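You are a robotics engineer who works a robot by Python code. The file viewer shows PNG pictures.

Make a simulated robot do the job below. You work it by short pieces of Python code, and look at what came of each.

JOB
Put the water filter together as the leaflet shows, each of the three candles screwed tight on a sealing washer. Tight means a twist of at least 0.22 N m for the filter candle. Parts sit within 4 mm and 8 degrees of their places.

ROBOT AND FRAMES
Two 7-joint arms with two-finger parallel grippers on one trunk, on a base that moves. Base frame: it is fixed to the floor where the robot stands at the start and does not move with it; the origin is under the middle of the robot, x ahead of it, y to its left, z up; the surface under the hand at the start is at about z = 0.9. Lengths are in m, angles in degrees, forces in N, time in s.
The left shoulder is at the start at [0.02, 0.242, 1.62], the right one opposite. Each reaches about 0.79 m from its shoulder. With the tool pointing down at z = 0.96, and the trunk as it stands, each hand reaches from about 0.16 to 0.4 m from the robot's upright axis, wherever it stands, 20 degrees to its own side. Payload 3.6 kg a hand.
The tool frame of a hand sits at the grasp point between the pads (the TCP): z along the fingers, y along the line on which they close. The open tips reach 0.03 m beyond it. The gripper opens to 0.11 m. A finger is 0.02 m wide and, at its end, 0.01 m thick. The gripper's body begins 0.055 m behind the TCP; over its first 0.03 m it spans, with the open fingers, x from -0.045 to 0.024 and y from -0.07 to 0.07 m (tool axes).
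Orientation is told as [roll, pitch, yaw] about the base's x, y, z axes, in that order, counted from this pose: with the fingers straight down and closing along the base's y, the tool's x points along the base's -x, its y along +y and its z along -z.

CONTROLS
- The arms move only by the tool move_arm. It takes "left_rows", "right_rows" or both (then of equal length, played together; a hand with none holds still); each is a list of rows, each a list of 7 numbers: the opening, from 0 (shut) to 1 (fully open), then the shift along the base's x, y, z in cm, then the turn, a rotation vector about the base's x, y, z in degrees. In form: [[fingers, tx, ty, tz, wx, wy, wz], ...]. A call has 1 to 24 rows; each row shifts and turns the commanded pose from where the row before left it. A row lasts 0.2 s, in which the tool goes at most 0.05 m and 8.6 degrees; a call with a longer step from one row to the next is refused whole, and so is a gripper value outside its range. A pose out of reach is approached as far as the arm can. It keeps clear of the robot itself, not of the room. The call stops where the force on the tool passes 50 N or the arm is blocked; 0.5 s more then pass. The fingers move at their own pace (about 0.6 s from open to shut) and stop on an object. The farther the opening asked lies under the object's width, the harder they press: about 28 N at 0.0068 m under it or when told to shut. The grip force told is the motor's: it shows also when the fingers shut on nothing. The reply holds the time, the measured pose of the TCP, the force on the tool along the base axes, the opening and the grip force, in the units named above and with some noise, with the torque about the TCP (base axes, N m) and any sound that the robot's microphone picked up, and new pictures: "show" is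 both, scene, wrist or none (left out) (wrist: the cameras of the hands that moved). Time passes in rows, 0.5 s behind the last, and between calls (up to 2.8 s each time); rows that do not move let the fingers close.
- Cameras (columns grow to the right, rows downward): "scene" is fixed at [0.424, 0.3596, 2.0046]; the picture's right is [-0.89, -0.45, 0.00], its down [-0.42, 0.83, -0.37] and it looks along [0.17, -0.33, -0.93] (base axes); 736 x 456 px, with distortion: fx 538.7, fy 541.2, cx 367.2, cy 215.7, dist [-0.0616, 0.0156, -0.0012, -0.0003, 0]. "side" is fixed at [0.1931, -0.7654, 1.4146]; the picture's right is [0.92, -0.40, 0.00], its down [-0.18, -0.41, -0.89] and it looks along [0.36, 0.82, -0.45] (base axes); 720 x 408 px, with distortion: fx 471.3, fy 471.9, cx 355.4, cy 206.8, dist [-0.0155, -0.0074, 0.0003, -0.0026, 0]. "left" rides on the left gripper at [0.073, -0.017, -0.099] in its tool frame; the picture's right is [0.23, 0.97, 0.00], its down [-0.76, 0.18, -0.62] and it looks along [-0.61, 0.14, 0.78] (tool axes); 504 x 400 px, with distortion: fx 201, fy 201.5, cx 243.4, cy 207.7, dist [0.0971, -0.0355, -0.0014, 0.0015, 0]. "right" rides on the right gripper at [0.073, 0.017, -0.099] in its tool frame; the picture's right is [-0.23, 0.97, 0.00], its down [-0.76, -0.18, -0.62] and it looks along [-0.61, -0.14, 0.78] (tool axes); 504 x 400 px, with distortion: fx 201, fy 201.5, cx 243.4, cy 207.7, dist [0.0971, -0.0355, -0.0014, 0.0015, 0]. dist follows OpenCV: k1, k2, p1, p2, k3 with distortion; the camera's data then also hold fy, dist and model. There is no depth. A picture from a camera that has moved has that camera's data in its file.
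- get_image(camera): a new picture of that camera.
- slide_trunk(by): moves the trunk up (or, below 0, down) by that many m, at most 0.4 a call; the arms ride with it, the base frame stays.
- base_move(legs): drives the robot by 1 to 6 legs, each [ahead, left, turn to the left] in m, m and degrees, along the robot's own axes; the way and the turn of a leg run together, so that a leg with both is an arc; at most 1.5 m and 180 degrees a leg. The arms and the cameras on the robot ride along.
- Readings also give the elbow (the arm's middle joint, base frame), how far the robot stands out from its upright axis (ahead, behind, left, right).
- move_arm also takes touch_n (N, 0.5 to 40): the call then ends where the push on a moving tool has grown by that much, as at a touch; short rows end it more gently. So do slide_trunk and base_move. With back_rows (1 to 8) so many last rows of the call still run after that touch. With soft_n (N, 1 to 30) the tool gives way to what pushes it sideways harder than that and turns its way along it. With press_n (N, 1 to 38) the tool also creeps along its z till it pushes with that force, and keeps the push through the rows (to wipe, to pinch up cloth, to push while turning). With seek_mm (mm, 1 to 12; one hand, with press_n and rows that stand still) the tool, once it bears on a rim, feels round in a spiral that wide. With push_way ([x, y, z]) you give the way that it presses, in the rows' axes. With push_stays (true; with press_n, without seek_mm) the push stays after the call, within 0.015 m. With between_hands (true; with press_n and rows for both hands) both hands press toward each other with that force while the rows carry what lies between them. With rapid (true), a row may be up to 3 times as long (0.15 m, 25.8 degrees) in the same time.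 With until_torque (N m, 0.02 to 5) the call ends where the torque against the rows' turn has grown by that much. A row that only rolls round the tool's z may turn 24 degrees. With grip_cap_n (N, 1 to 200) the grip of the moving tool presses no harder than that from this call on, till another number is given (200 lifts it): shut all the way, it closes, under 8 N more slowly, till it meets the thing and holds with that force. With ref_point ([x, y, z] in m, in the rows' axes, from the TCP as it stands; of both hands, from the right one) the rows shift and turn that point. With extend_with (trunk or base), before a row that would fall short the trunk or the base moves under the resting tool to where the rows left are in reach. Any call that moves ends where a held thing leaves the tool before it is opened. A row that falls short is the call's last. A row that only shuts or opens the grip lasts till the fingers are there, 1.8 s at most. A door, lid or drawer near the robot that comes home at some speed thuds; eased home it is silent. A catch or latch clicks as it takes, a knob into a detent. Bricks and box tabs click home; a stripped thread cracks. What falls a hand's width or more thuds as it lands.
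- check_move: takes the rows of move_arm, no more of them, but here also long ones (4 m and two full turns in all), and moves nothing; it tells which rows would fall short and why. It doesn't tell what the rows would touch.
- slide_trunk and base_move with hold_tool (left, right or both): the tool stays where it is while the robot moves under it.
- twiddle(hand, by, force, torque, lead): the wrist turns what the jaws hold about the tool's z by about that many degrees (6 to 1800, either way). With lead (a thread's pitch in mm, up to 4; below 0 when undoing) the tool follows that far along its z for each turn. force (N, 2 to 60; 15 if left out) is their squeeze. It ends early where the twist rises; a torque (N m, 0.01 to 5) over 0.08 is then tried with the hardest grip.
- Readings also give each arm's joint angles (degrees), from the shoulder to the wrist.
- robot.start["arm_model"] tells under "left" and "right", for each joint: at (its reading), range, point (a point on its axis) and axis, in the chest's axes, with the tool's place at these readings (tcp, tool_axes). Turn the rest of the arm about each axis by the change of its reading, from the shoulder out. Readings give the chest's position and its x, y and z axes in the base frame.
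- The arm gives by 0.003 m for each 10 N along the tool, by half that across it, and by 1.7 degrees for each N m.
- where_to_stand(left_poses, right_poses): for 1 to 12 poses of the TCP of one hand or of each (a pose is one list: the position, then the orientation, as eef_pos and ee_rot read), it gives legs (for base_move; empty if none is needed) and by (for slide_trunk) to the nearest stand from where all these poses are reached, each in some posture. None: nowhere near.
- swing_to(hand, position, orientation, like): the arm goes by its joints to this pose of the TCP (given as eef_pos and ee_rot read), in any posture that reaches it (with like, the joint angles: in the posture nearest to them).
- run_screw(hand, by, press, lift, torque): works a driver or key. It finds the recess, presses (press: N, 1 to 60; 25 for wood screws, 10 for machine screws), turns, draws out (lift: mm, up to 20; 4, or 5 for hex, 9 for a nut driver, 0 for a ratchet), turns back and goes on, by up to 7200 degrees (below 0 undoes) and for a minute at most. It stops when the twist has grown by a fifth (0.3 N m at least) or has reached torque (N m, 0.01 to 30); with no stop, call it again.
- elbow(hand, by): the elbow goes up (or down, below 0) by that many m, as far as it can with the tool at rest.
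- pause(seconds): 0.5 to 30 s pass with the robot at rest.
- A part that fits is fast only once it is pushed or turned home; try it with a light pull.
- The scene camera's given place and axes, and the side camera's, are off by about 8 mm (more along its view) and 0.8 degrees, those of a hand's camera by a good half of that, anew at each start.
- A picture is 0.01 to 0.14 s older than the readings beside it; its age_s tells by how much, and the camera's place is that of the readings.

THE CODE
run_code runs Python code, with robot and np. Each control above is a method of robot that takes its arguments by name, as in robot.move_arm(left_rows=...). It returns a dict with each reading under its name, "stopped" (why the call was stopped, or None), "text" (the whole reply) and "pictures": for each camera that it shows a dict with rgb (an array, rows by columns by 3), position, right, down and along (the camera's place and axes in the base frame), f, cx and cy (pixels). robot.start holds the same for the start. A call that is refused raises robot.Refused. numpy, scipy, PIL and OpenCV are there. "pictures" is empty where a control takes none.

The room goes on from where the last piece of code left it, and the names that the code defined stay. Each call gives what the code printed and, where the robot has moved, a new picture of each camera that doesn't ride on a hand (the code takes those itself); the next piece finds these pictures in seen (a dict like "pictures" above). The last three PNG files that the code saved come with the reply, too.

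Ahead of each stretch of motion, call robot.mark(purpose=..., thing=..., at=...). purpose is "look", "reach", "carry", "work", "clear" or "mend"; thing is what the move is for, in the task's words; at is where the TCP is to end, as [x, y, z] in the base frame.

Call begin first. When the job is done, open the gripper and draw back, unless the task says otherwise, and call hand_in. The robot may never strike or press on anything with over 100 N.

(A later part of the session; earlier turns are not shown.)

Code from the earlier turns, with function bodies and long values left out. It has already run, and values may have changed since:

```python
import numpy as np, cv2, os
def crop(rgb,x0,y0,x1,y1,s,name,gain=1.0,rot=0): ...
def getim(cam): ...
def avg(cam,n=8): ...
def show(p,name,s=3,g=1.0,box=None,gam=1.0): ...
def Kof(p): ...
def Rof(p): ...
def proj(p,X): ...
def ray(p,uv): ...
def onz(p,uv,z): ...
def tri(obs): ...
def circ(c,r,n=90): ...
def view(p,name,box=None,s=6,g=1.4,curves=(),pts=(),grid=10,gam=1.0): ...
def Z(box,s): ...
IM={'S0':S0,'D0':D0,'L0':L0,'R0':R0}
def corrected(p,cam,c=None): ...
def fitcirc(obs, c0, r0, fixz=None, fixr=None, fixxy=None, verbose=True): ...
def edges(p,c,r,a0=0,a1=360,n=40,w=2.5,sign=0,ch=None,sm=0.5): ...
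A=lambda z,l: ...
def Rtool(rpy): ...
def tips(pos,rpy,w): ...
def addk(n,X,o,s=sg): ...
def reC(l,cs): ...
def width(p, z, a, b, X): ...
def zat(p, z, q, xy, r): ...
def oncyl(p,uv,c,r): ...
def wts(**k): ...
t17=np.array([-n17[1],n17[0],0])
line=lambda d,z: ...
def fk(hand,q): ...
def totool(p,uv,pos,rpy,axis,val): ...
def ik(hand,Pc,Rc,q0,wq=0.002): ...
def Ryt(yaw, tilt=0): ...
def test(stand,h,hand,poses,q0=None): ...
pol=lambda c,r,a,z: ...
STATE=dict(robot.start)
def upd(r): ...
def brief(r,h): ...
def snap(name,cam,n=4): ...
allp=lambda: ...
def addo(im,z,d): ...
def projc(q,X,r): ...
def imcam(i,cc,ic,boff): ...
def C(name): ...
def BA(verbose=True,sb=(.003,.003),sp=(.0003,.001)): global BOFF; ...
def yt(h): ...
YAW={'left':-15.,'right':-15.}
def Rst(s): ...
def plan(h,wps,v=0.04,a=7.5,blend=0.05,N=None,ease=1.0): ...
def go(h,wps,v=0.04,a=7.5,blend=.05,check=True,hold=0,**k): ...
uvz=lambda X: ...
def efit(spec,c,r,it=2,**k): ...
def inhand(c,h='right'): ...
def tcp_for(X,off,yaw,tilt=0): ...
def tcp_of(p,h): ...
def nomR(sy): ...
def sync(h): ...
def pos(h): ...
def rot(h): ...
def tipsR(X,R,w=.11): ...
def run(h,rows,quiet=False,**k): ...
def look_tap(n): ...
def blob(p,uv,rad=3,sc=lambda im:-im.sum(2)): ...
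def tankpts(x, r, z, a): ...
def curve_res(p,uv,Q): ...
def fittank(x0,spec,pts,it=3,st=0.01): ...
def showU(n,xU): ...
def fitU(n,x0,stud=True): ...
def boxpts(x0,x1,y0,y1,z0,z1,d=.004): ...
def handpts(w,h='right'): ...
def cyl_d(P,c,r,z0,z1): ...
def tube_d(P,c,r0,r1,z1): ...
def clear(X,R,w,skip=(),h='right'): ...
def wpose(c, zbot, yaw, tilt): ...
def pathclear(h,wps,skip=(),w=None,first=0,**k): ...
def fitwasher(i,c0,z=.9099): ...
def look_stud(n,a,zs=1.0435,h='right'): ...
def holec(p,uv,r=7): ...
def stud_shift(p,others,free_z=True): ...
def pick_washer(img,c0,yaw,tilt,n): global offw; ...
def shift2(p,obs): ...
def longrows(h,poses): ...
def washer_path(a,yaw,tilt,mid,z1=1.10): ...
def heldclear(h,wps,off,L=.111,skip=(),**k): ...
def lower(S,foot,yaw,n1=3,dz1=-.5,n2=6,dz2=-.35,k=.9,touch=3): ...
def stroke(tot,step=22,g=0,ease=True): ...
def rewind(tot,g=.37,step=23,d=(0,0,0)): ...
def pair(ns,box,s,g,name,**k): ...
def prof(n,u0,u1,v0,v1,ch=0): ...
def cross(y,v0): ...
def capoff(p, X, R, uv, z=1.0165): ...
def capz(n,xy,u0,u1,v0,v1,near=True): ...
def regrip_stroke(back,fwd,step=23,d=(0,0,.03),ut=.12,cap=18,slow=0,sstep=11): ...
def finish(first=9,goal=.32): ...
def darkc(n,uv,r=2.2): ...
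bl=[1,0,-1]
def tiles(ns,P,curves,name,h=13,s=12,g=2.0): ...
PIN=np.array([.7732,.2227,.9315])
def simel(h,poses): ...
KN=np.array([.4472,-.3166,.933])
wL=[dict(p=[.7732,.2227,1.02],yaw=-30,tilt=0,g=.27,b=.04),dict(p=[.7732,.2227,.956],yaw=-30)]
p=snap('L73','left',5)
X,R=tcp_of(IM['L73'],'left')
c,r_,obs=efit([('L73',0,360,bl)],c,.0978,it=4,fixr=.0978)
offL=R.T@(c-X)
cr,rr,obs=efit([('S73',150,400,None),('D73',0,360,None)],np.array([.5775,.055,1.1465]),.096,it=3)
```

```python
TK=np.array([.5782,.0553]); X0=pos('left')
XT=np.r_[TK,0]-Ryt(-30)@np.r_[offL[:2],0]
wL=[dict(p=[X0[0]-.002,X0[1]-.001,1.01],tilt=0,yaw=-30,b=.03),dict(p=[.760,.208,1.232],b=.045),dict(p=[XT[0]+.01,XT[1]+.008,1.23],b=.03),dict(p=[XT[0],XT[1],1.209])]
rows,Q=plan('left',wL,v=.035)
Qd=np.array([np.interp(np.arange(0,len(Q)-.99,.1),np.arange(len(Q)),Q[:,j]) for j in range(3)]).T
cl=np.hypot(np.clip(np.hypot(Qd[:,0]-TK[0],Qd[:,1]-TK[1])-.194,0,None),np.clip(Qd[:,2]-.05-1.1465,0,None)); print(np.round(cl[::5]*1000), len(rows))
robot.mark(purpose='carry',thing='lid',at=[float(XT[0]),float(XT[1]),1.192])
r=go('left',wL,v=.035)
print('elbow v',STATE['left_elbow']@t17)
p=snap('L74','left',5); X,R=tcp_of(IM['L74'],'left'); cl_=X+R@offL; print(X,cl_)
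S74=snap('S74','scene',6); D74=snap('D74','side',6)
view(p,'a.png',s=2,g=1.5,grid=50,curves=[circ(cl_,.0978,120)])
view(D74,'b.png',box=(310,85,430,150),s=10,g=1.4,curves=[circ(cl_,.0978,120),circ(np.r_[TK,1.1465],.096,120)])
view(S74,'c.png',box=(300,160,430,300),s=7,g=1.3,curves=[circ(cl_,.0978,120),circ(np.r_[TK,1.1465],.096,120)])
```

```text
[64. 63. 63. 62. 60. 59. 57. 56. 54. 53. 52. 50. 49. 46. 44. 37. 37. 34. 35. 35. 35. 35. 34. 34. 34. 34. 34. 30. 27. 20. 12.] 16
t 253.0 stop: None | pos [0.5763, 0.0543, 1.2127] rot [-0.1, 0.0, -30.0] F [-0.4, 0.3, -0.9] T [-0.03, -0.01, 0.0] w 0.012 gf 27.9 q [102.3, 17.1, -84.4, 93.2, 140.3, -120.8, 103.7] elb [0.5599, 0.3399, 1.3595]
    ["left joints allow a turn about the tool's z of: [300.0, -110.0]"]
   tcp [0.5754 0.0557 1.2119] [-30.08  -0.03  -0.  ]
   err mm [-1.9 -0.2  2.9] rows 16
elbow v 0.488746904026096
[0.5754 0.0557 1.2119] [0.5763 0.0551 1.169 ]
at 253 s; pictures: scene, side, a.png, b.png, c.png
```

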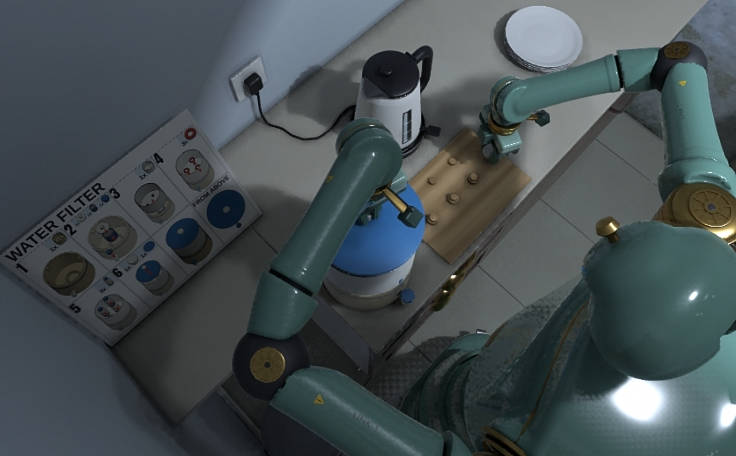

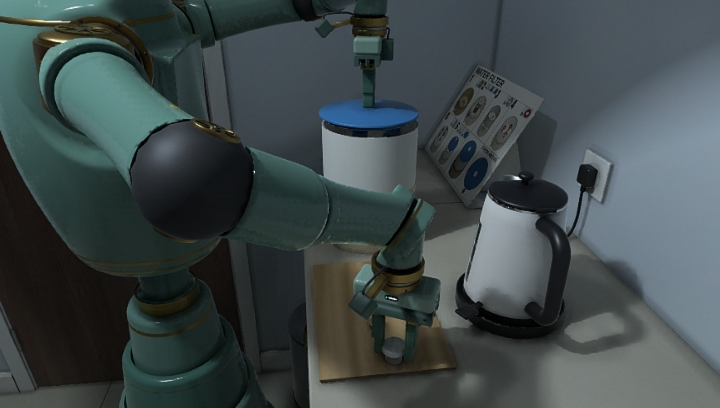

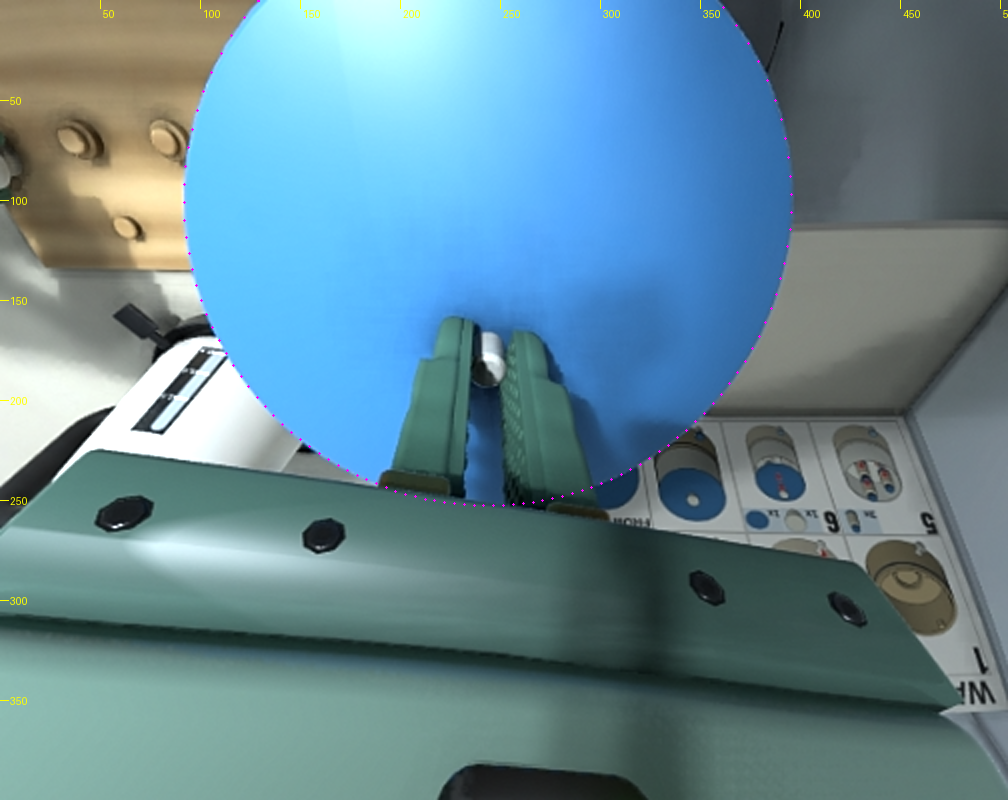

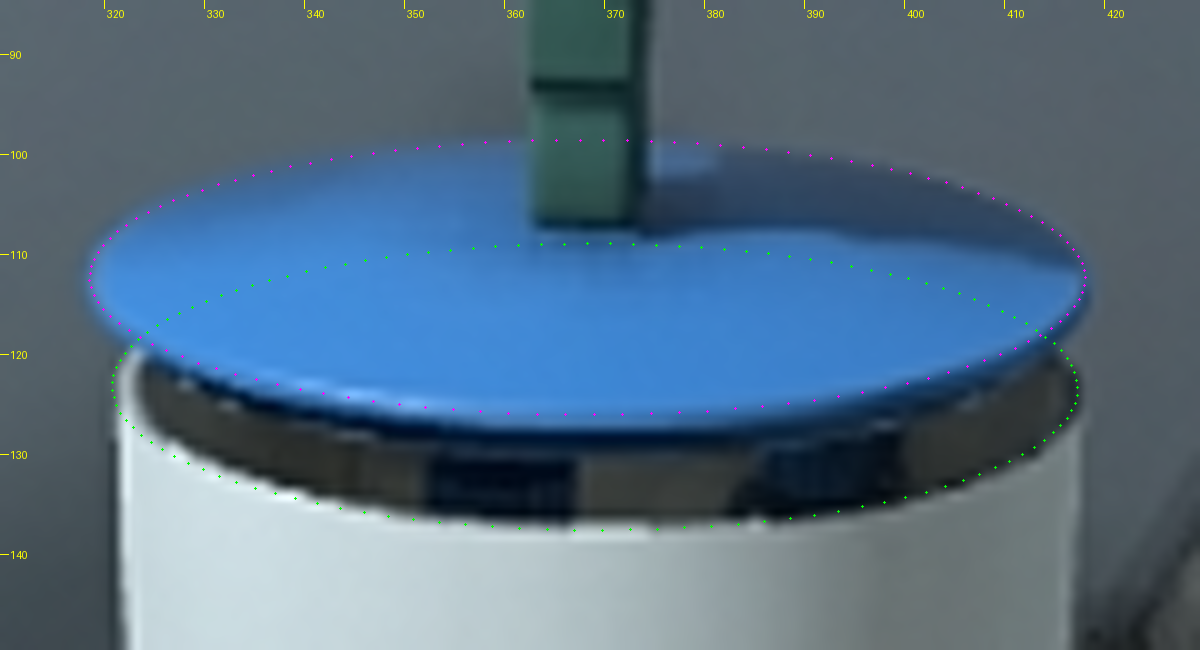

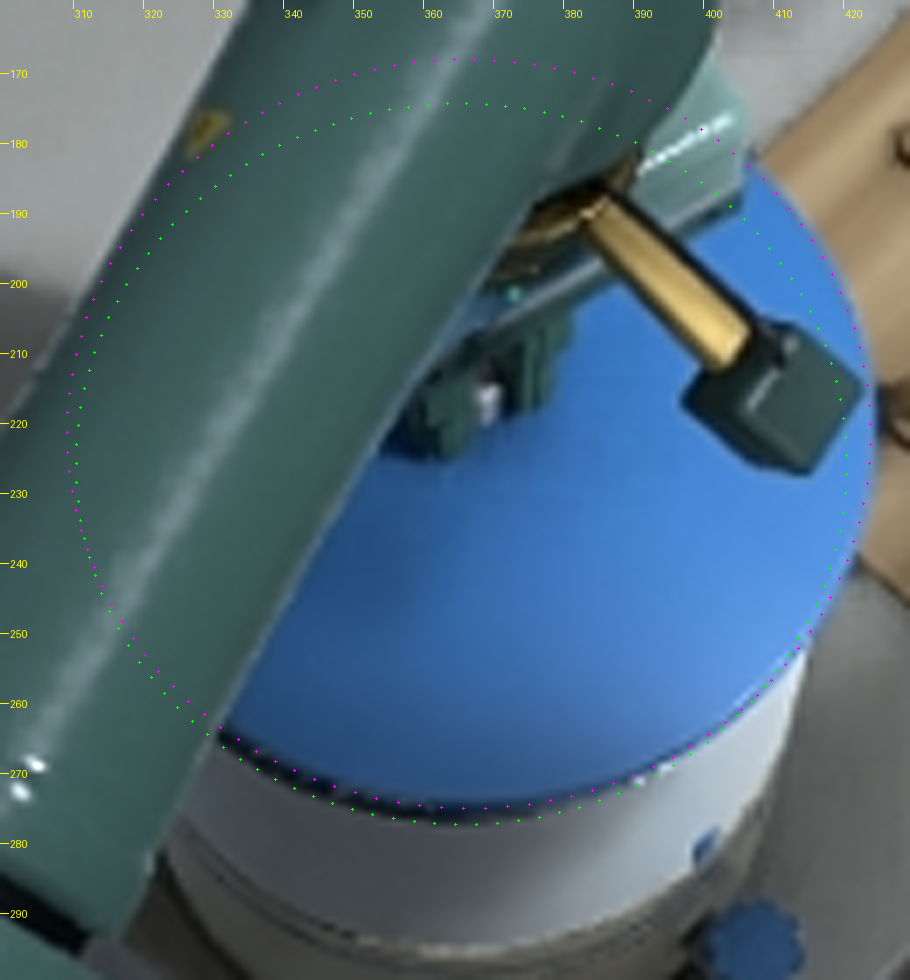

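```python
c,r_,obs=efit([('S74',100,262,bl),('D74',-25,165,bl)],cl_,.098,it=3)
c1,r1,obs1=efit([('S74',100,262,bl),('D74',-25,165,bl)],cl_,.098,it=3,fixr=.098)
dxy=(TK+[.0003,0]-(c1[:2]+cl_[:2])/2); print(dxy*1000)
view(S74,'c.png',box=(320,170,430,290),s=8,g=1.3,curves=[circ(c1,.098,120),obs1[0][1]])
```

```text
c [0.5751 0.0542 1.1694] r 0.0976 rms 0.22
c [0.5756 0.054  1.1692] r 0.0980 rms 0.17
[2.5398 0.7394]
at 253 s; pictures: c.png
```

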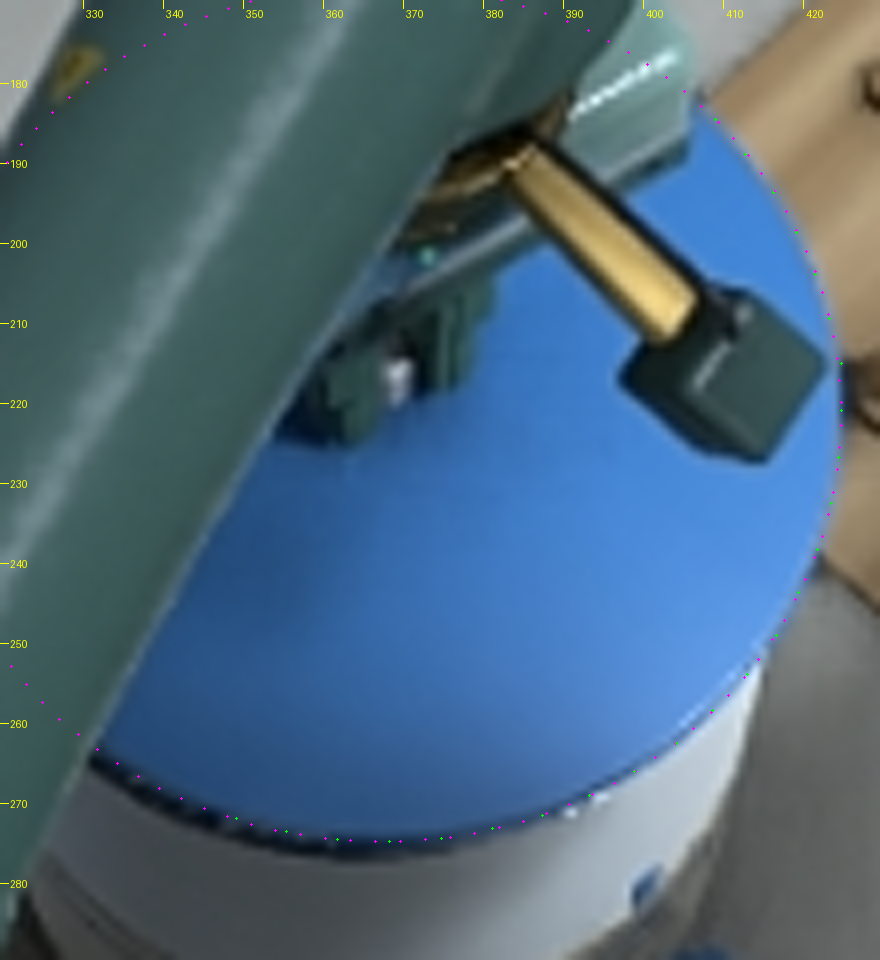

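```python
rows=[[0,.135,.055,-.35,0,0,0]]*2+[[0,0,0,-.3,0,0,0]]*6
r=run('left',rows,touch_n=3.5)
p=snap('L75','left',4); X,R=tcp_of(IM['L75'],'left'); cl_=X+R@offL; print(X,cl_)
S75=snap('S75','scene',6); D75=snap('D75','side',6)
c1,r1,obs1=efit([('S75',100,262,bl),('D75',-25,165,bl)],cl_,.098,it=3,fixr=.098)
view(D75,'b.png',box=(310,90,430,155),s=10,g=1.4)
view(D75,'c.png',box=(310,90,430,155),s=10,g=1.4,curves=[circ(c1,.098,120),circ(np.r_[TK,1.1465],.096,120)])
view(p,'a.png',s=2,g=1.2,grid=50,curves=[circ(cl_,.0978,120)])
```

```text
t 255.1 stop: stopped in row 8 (left hand): the force on the tool changed by as much as was asked; the commanded pose now lies on the row's line, as far along as the tool got | pos [0.5788, 0.054, 1.1922] rot [-0.1, 0.0, -30.0] F [0.3, -0.2, -0.8] T [-0.01, 0.03, -0.04] w 0.012 gf 28.0 q [100.2, 17.5, -84.4, 93.7, 137.7, -119.9, 103.1] elb [0.5634, 0.3414, 1.344]
    ["left joints allow a turn about the tool's z of: [300.0, -110.0]", "stopped in row 8 (left hand): the force on the tool changed by as much as was asked; the commanded pose now lies on the row's line, as far along as the tool got"]
   tcp [0.58   0.0566 1.1915] [-29.96   0.07   0.03]
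[0.58   0.0566 1.1915] [0.581  0.056  1.1486]
c [0.5794 0.0552 1.149 ] r 0.0980 rms 0.25
at 255 s; pictures: scene, side, b.png, c.png, a.png
```

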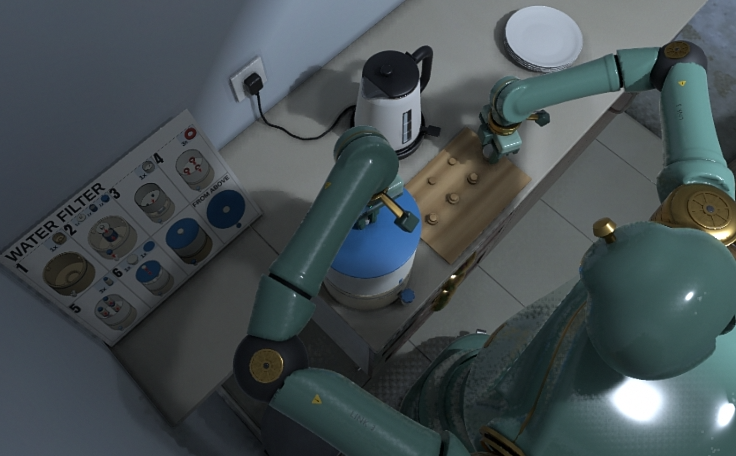

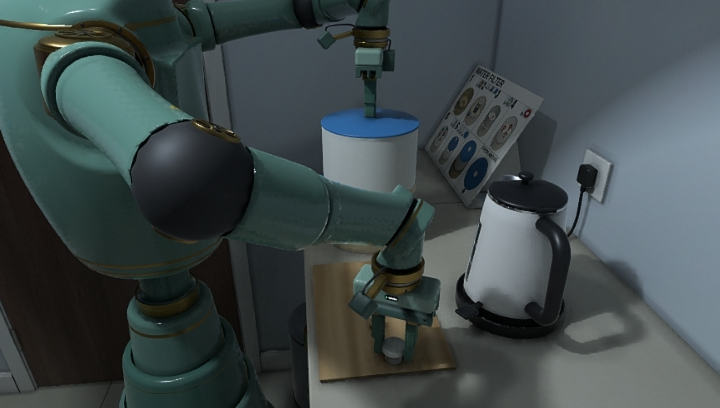

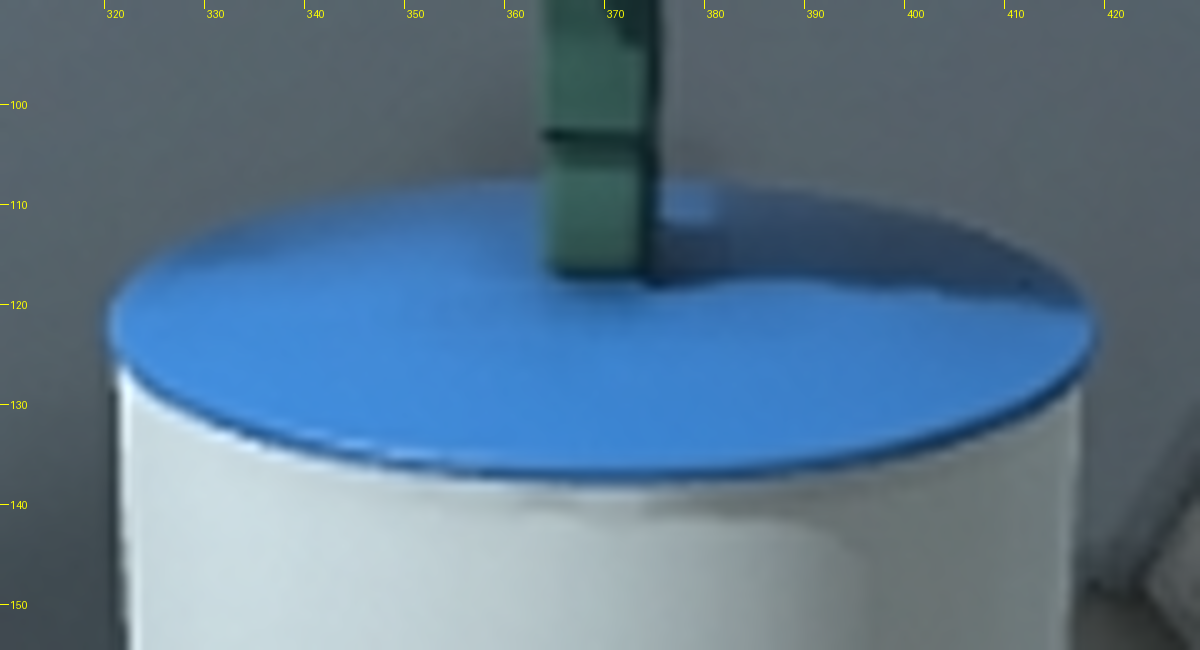

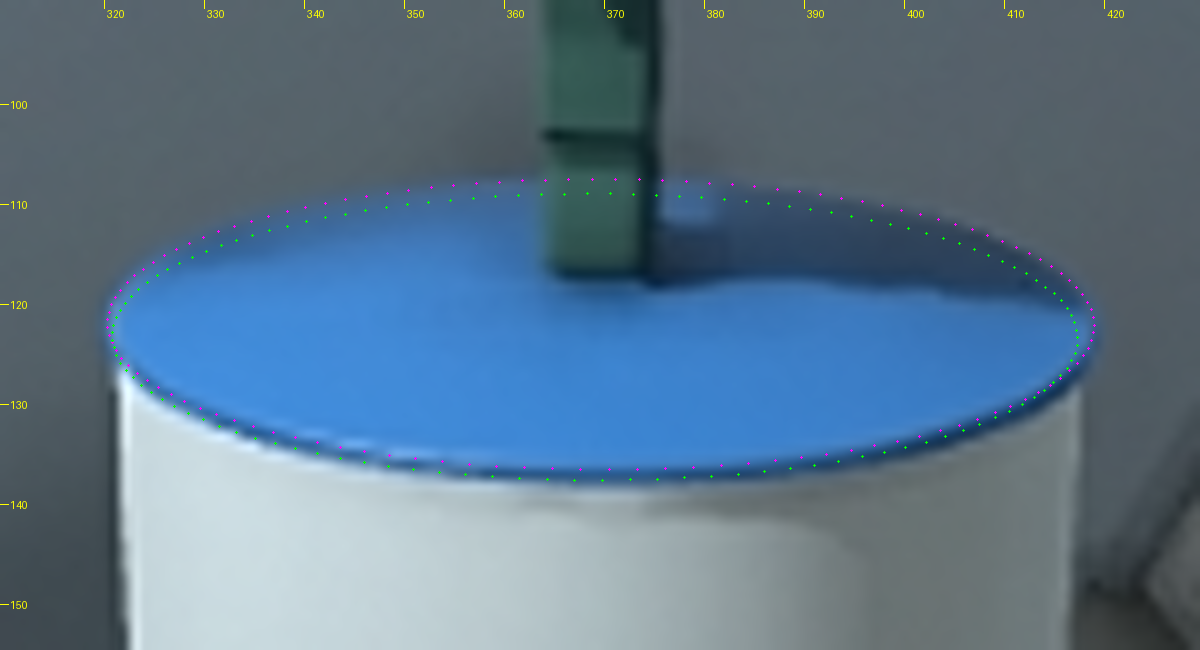

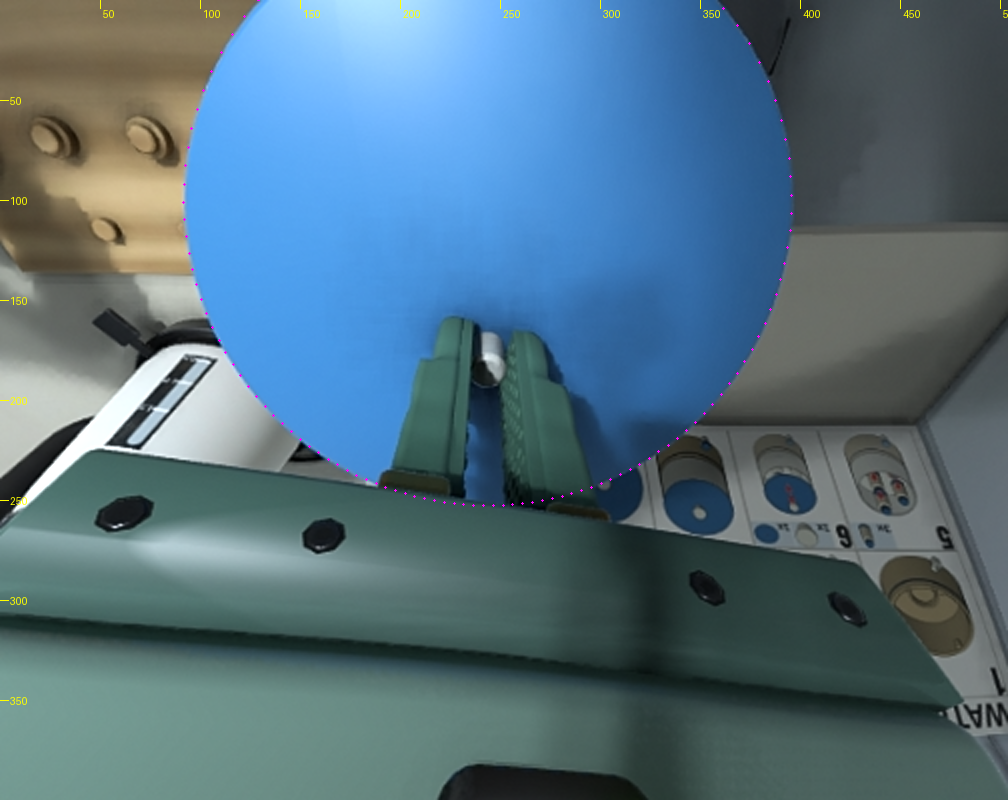

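```python
robot.mark(purpose='clear',thing='lid',at=[.745,.215,1.24])
r=run('left',[[.30,0,0,0,0,0,0]])
r=go('left',[dict(d=[0,0,.05],b=.025),dict(p=[.745,.215,1.245])],v=.04)
print('elbow v',STATE['left_elbow']@t17)
S76=snap('S76','scene',6); D76=snap('D76','side',6)
cL,rL,obs1=efit([('S76',0,360,bl),('D76',-25,165,bl)],np.array([.5794,.0552,1.149]),.098,it=3)
PIN2=cL+[0,0,.0244]
tiles(('S76','D76'),PIN2-[0,0,.007],[circ(PIN2,.006,20),circ(PIN2-[0,0,.0144],.006,20)],'a.png',h=12,s=24,g=1.3)
sync('right'); X0=pos('right'); print(X0,YAW)
footK=np.array([0,-.0011,.043]); XK=PIN2-Ryt(65)@footK
wK=[dict(p=[X0[0],X0[1],1.0],b=.03),dict(p=[.475,-.215,1.25],yaw=55,tilt=0,b=.09),dict(p=[XK[0]-.004,XK[1]-.012,1.258],yaw=65,b=.03),dict(p=[XK[0],XK[1],XK[2]+.014],yaw=65)]
rows,Q=plan('right',wK,v=.04); print(np.round(Q[:,:4],3)); pathclear('right',wK,skip=('lidknob',),w=.034,v=.04); print(robot.check_move(right_rows=rows)['text'])
```

```text
t 255.6 stop: None | pos [0.5792, 0.0537, 1.1919] rot [-0.1, 0.0, -30.0] F [-0.1, -0.7, 0.4] T [-0.01, 0.03, -0.02] w 0.0329 gf 0.0 q [100.2, 17.4, -84.4, 93.6, 137.7, -119.9, 103.0] elb [0.5634, 0.3414, 1.344]
    ["left joints allow a turn about the tool's z of: [300.0, -110.0]"]
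   tcp [0.5804 0.0564 1.1912] [-29.96   0.05   0.03]
t 258.3 stop: None | pos [0.7454, 0.2133, 1.2459] rot [-0.1, 0.0, -30.0] F [0.2, -0.5, 0.4] T [0.0, 0.0, -0.01] w 0.0329 gf 0.0 q [102.3, 31.0, -80.0, 67.5, 142.0, -135.1, 73.1] elb [0.5567, 0.4141, 1.3558]
    ["left joints allow a turn about the tool's z of: [260.0, -130.0]"]
   tcp [0.7456 0.216  1.2458] [-30.04  -0.03  -0.01]
   err mm [0.6 1.  0.8] rows 8
elbow v 0.5587691274634405
c [0.5791 0.0553 1.1493] r 0.0975 rms 0.15
[ 0.4458 -0.3151  0.9486] {'left': np.float64(-30.041699746114123), 'right': np.float64(45.172066069694445)}
[[ 0.446 -0.315  0.964 45.158]
 [ 0.446 -0.313  0.997 45.368]
 [ 0.45  -0.301  1.034 46.509]
 [ 0.454 -0.287  1.07  47.928]
 [ 0.458 -0.272  1.106 49.348]
 [ 0.462 -0.258  1.142 50.767]
 [ 0.467 -0.243  1.178 52.197]
 [ 0.473 -0.223  1.211 53.76 ]
 [ 0.484 -0.194  1.235 55.432]
 [ 0.496 -0.16   1.249 57.058]
 [ 0.51  -0.124  1.253 58.527]
 [ 0.524 -0.087  1.254 59.937]
 [ 0.538 -0.051  1.255 61.346]
 [ 0.552 -0.014  1.256 62.755]
 [ 0.566  0.022  1.257 64.162]
 [ 0.576  0.049  1.245 64.999]
 [ 0.578  0.056  1.231 65.   ]]
rows 17 min clear [(40.8, 'fing', 'peg3', 0.0), (45.1, 'fing', 'peg3', 0.3), (51.5, 'fing', 'peg3', 0.7)]
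every row is in reach
at 258 s; pictures: scene, side, a.png
```

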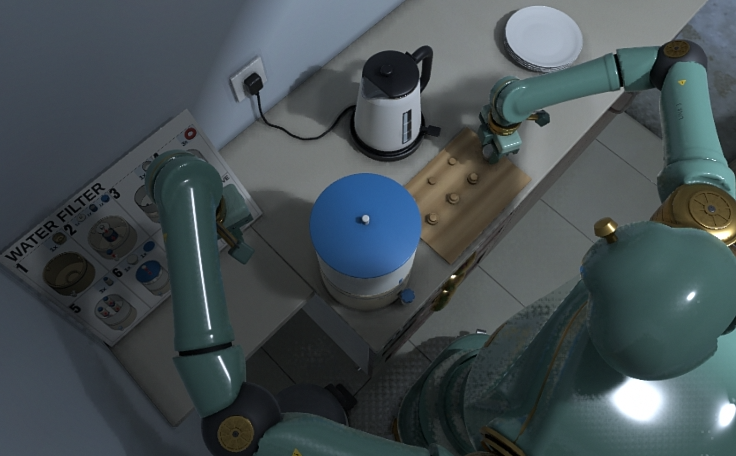

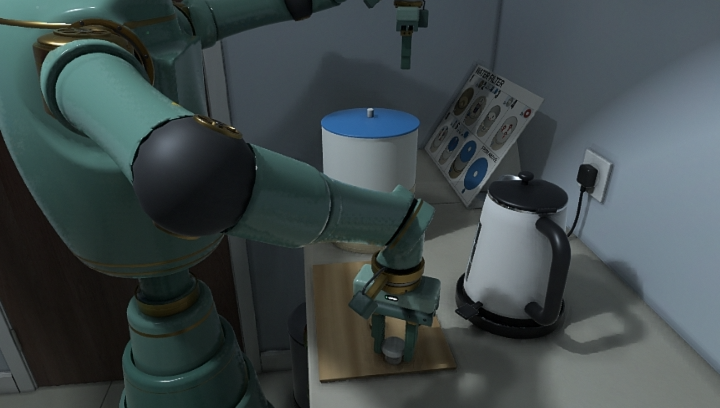

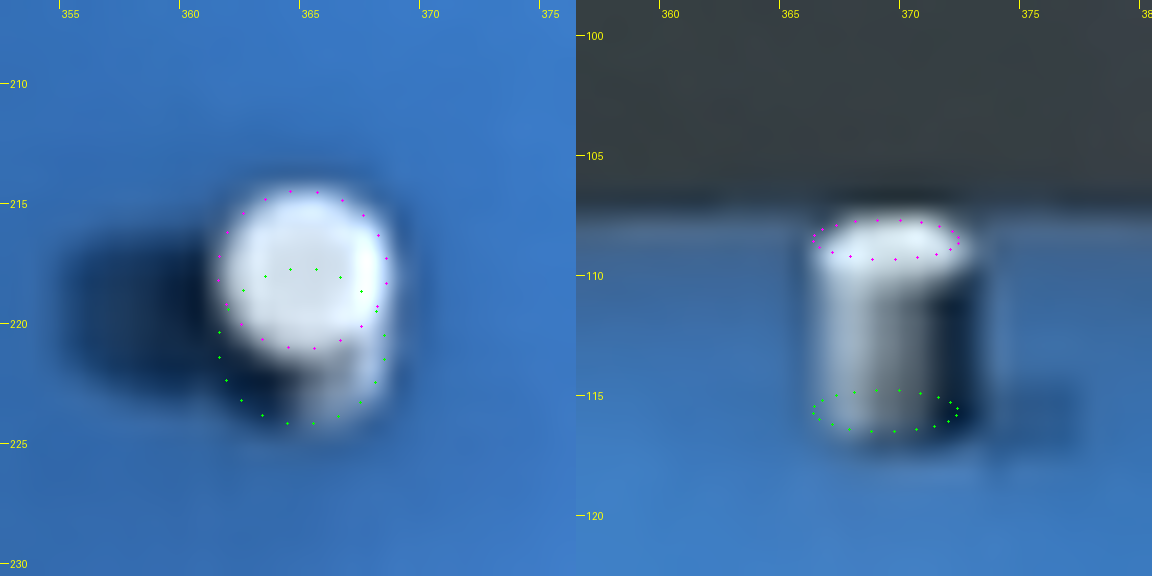

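```python
PIN2=np.array([.5792,.0552,1.1730])
robot.mark(purpose='carry',thing='lid knob',at=[float(XK[0]),float(XK[1]),1.202])
r=go('right',wK,v=.04)
p=snap('R77','right',5); X,R=tcp_of(IM['R77'],'right'); fk_=X+R@footK; print(X,fk_)
cR,rR,obs=efit([('R77',0,360,bl)],cL,.0976,it=4,fixr=.0976); print('lid in hand pic',cR,(cR-fk_)*1000)
S77=snap('S77','scene',6); D77=snap('D77','side',6)
view(p,'a.png',box=(190,120,290,220),s=10,g=1.2,curves=[circ(X+R@np.array([0,-.0011,.0156]),.018,40),circ(X+R@np.array([0,-.0011,.0236]),.018,40),circ(fk_,.012,30),circ(cR+[0,0,.024],.006,20),circ(cR+[0,0,.0096],.006,20)])
tiles(('S77','D77'),PIN2+[0,0,.012],[circ(PIN2,.006,20),circ(fk_,.012,30),circ(X+R@np.array([0,-.0011,.0236]),.018,40)],'b.png',h=22,s=16,g=1.5)
```

```text
t 262.2 stop: None | pos [0.5792, 0.0561, 1.2307] rot [0.0, 0.1, 64.8] F [-0.9, 0.2, -0.2] T [0.01, 0.02, -0.02] w 0.0341 gf 27.9 q [117.8, 3.2, -100.9, 79.8, 148.0, -103.7, 25.8] elb [0.4023, -0.1727, 1.4266]
    ["right joints allow a turn about the tool's z of: [160.0, -240.0]"]
   tcp [0.5791 0.0565 1.2312] [64.86 -0.09 -0.05]
   err mm [1.  0.8 0.5] rows 17
[0.5791 0.0565 1.2312] [0.5801 0.056  1.1882]
c [0.5807 0.0543 1.1498] r 0.0976 rms 0.20
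lid in hand pic [0.5807 0.0543 1.1498] [  0.5641  -1.7115 -38.4388]
at 262 s; pictures: scene, side, a.png, b.png
```

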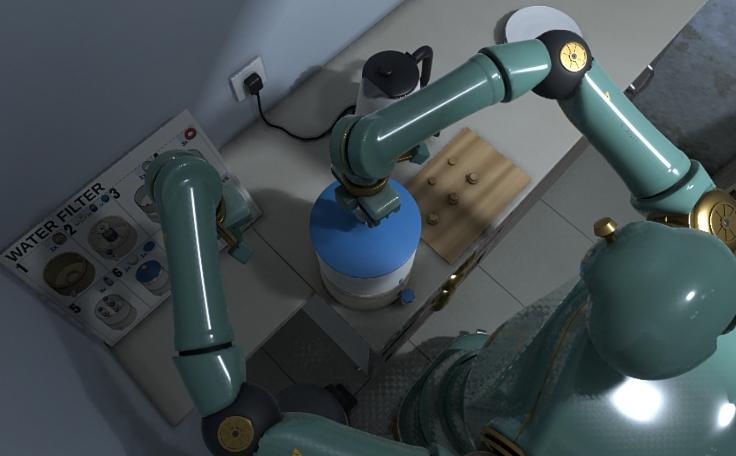

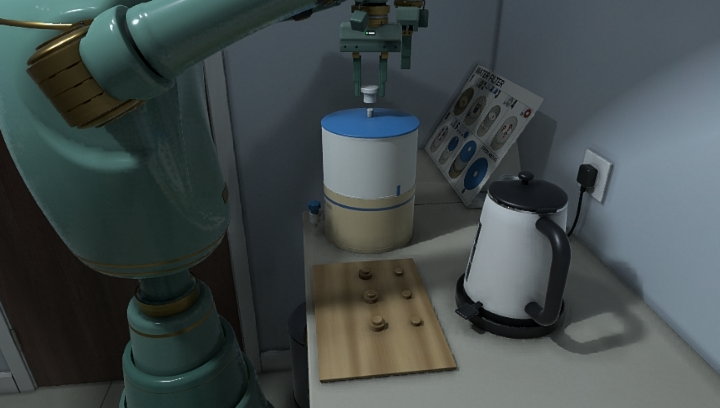

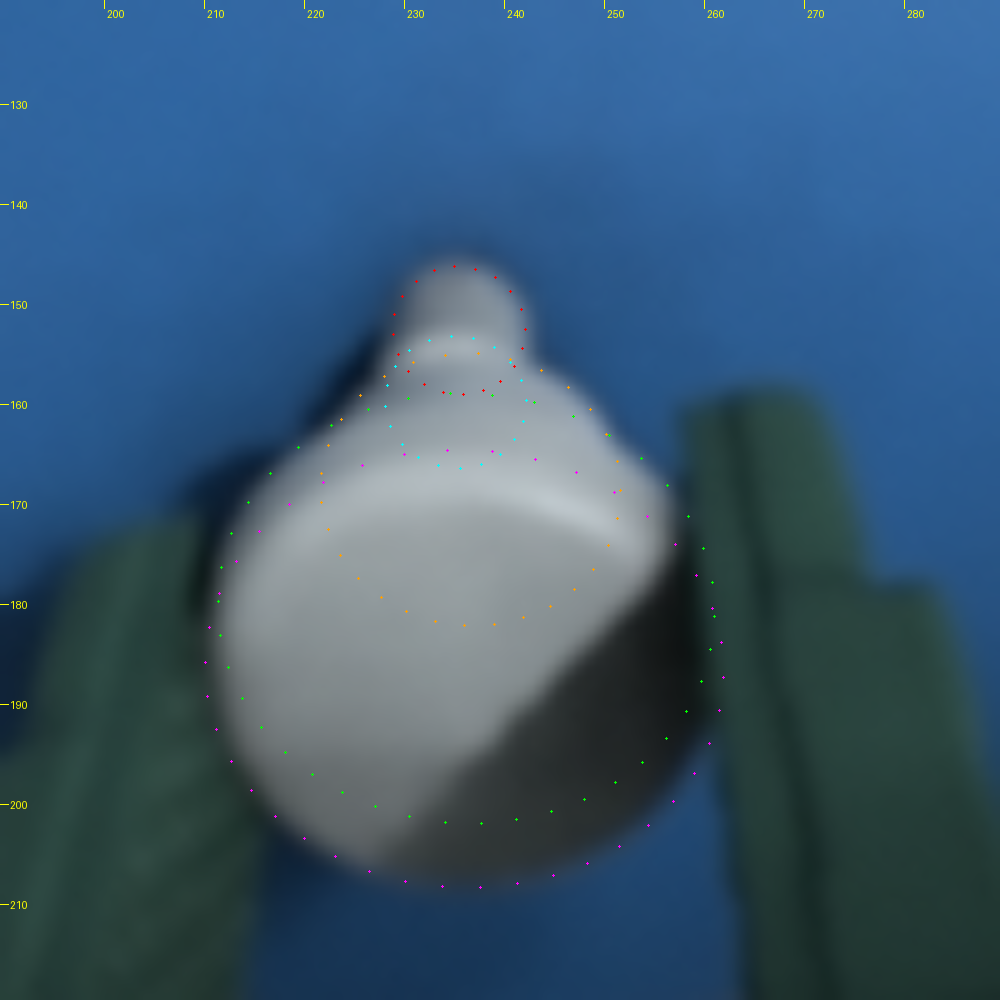

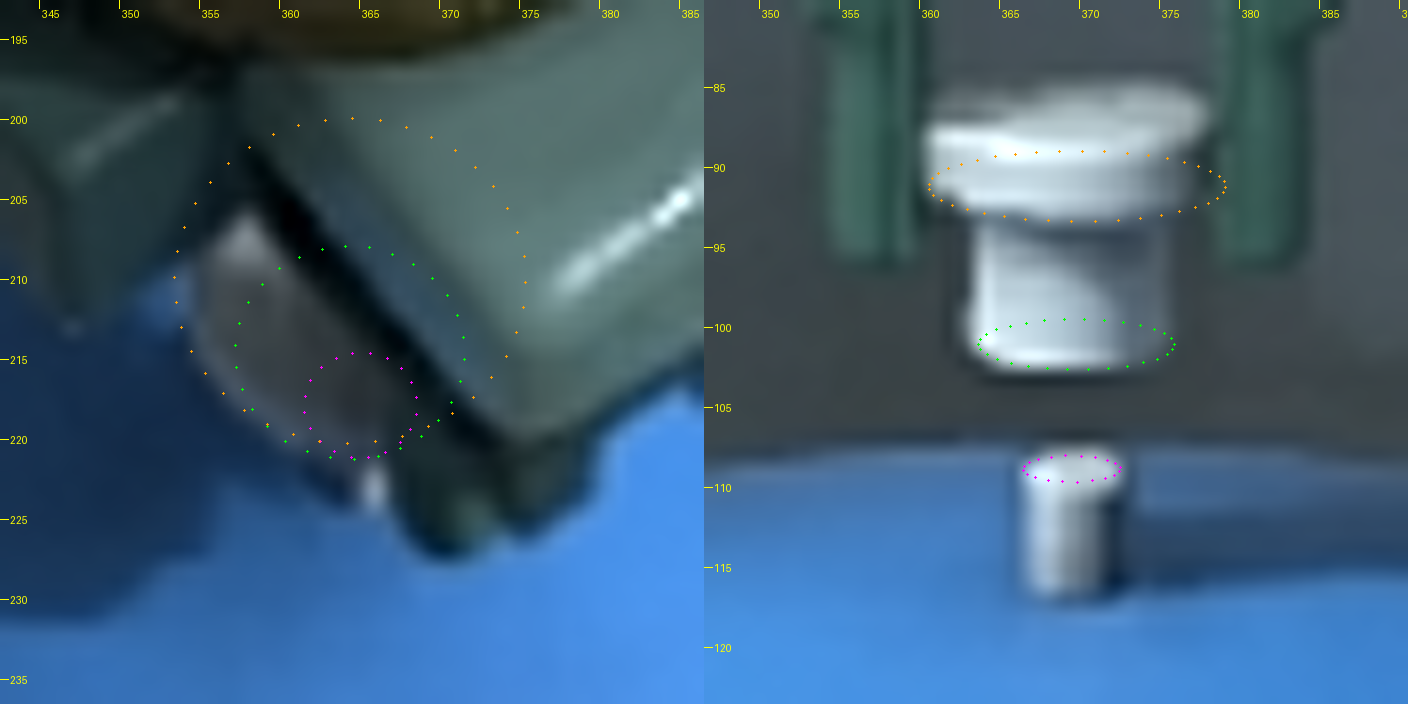

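```python
rows=[[0,.025,-.075,-.45,0,0,0]]*2+[[0,0,0,-.35,0,0,0]]*7
r=run('right',rows,touch_n=6)
p=snap('R78','right',4); X,R=tcp_of(IM['R78'],'right'); fk_=X+R@footK; print(X,fk_)
cR,rR,obs=efit([('R78',0,360,bl)],cR,.0976,it=4,fixr=.0976); print('lid in hand pic',cR,(cR-fk_)*1000)
D78=snap('D78','side',6)
view(p,'a.png',box=(190,120,290,220),s=10,g=1.2,curves=[circ(X+R@np.array([0,-.0011,.0156]),.018,40),circ(X+R@np.array([0,-.0011,.0236]),.018,40),circ(fk_,.012,30)])
view(D78,'b.png',box=(345,85,395,130),s=18,g=1.4,curves=[circ(PIN2-[0,0,.0144],.012,30)],grid=5)
```

```text
t 264.0 stop: stopped in row 7 (right hand): the force on the tool changed by as much as was asked; the commanded pose now lies on the row's line, as far along as the tool got | pos [0.5793, 0.055, 1.2142] rot [0.0, 0.1, 64.7] F [0.1, 0.6, 0.3] T [-0.01, -0.01, -0.01] w 0.0341 gf 27.8 q [116.0, 3.6, -101.4, 80.9, 145.5, -102.0, 25.6] elb [0.4097, -0.1789, 1.4201]
    ["right joints allow a turn about the tool's z of: [170.0, -240.0]", "stopped in row 7 (right hand): the force on the tool changed by as much as was asked; the commanded pose now lies on the row's line, as far along as the tool got"]
   tcp [0.5793 0.055  1.2146] [64.77 -0.07  0.01]
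[0.5793 0.055  1.2146] [0.5803 0.0545 1.1716]
c [0.5795 0.0544 1.1497] r 0.0976 rms 0.20
lid in hand pic [0.5795 0.0544 1.1497] [ -0.7286  -0.1105 -21.857 ]
at 264 s; pictures: scene, side, a.png, b.png
```

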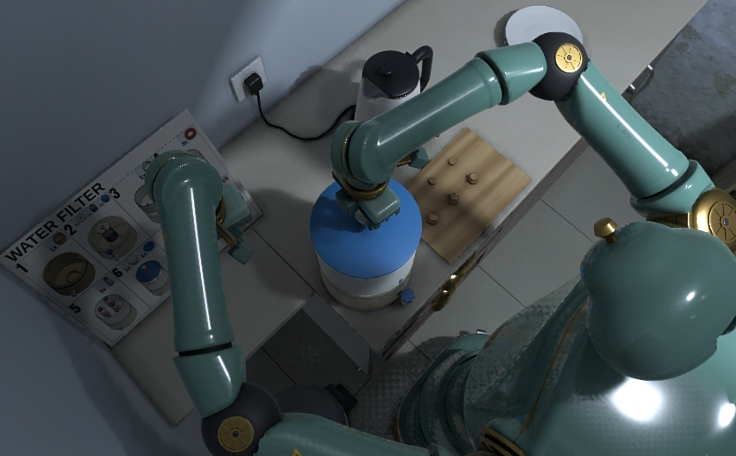

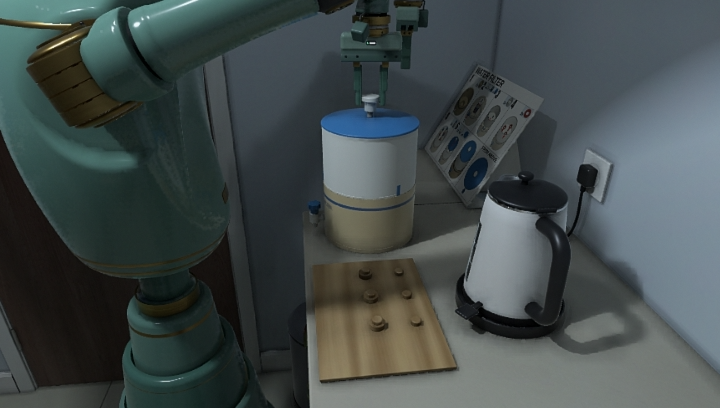

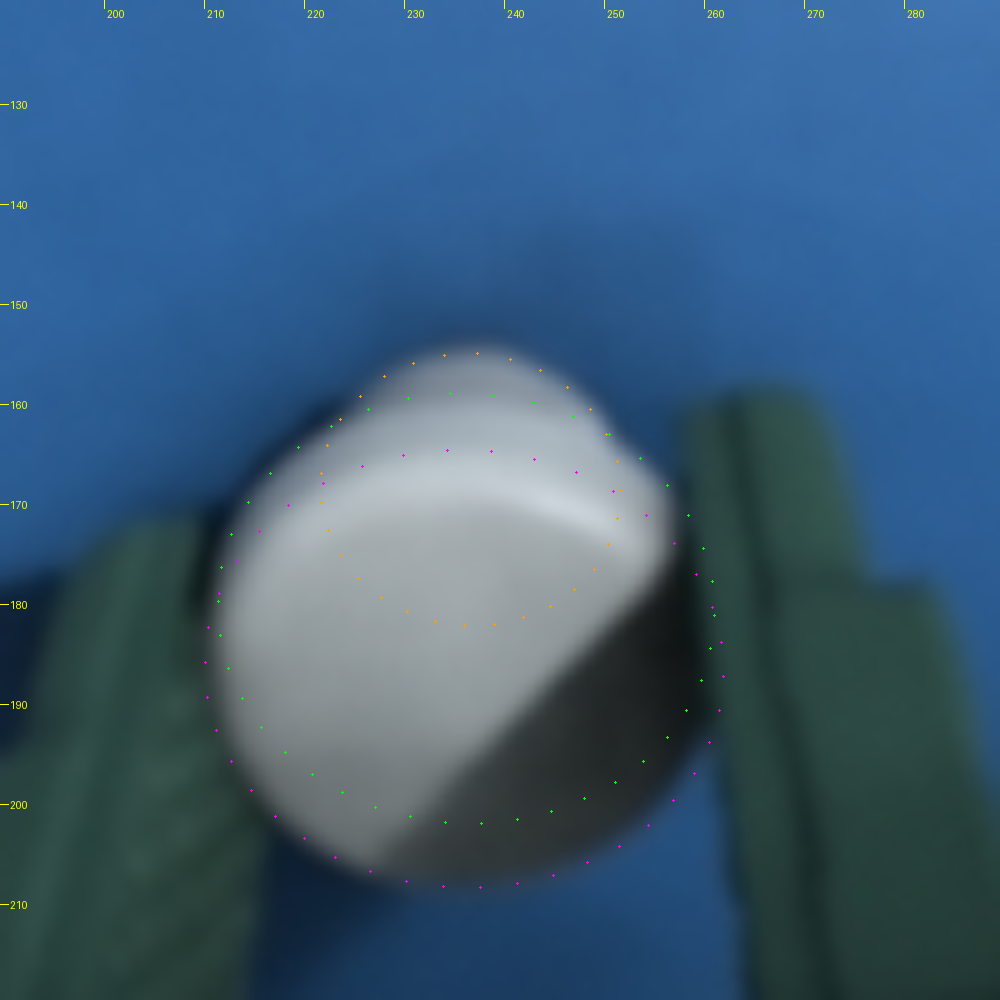

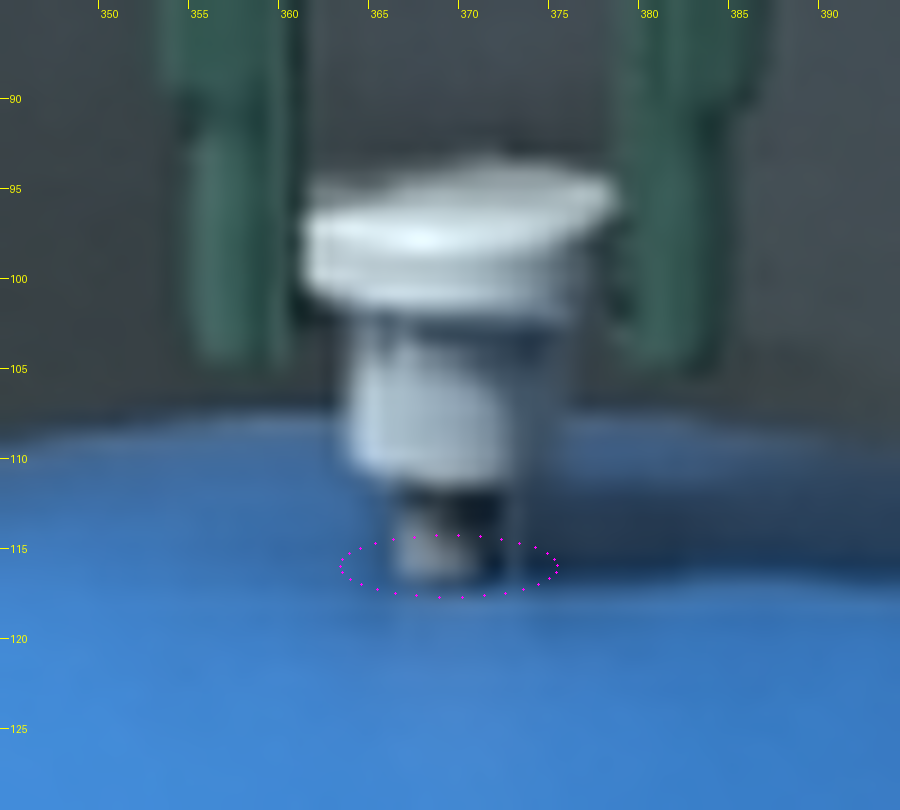

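```python
robot.mark(purpose='work',thing='lid knob',at=[.5793,.055,1.202])
r=run('right',[[0,0,0,0,0,0,0]]*2,press_n=20,seek_mm=2)
p=snap('R79','right',4); X,R=tcp_of(IM['R79'],'right'); fk_=X+R@footK; print(X,fk_)
D79=snap('D79','side',6)
view(p,'a.png',box=(190,120,290,220),s=10,g=1.2,curves=[circ(X+R@np.array([0,-.0011,.0156]),.018,40),circ(X+R@np.array([0,-.0011,.0236]),.018,40),circ(fk_,.012,30)])
view(D79,'b.png',box=(345,85,395,130),s=18,g=1.4,curves=[circ(PIN2-[0,0,.0144],.012,30)],grid=5)
```

```text
t 266.4 stop: stopped in row 2 (right hand): it sank and bears again, or is held from two sides; the commanded pose is now the measured one | pos [0.5802, 0.0542, 1.2] rot [-0.3, 0.0, 65.0] F [1.4, -0.5, 2.4] T [0.0, -0.06, -0.02] w 0.0341 gf 27.6 q [114.5, 3.9, -101.5, 82.1, 142.9, -100.4, 25.5] elb [0.4104, -0.1808, 1.4115]
    ["right joints allow a turn about the tool's z of: [170.0, -240.0]", 'the right tool went since the first touch: [0.0006, 0.0002, 0.0003]', 'heard: snap', 'stopped in row 2 (right hand): it sank and bears again, or is held from two sides; the commanded pose is now the measured one']
   tcp [0.5805 0.0539 1.202 ] [65.09  0.14 -0.33]
[0.5805 0.0539 1.202 ] [0.5817 0.0534 1.159 ]
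at 266 s; pictures: scene, side, a.png, b.png
```

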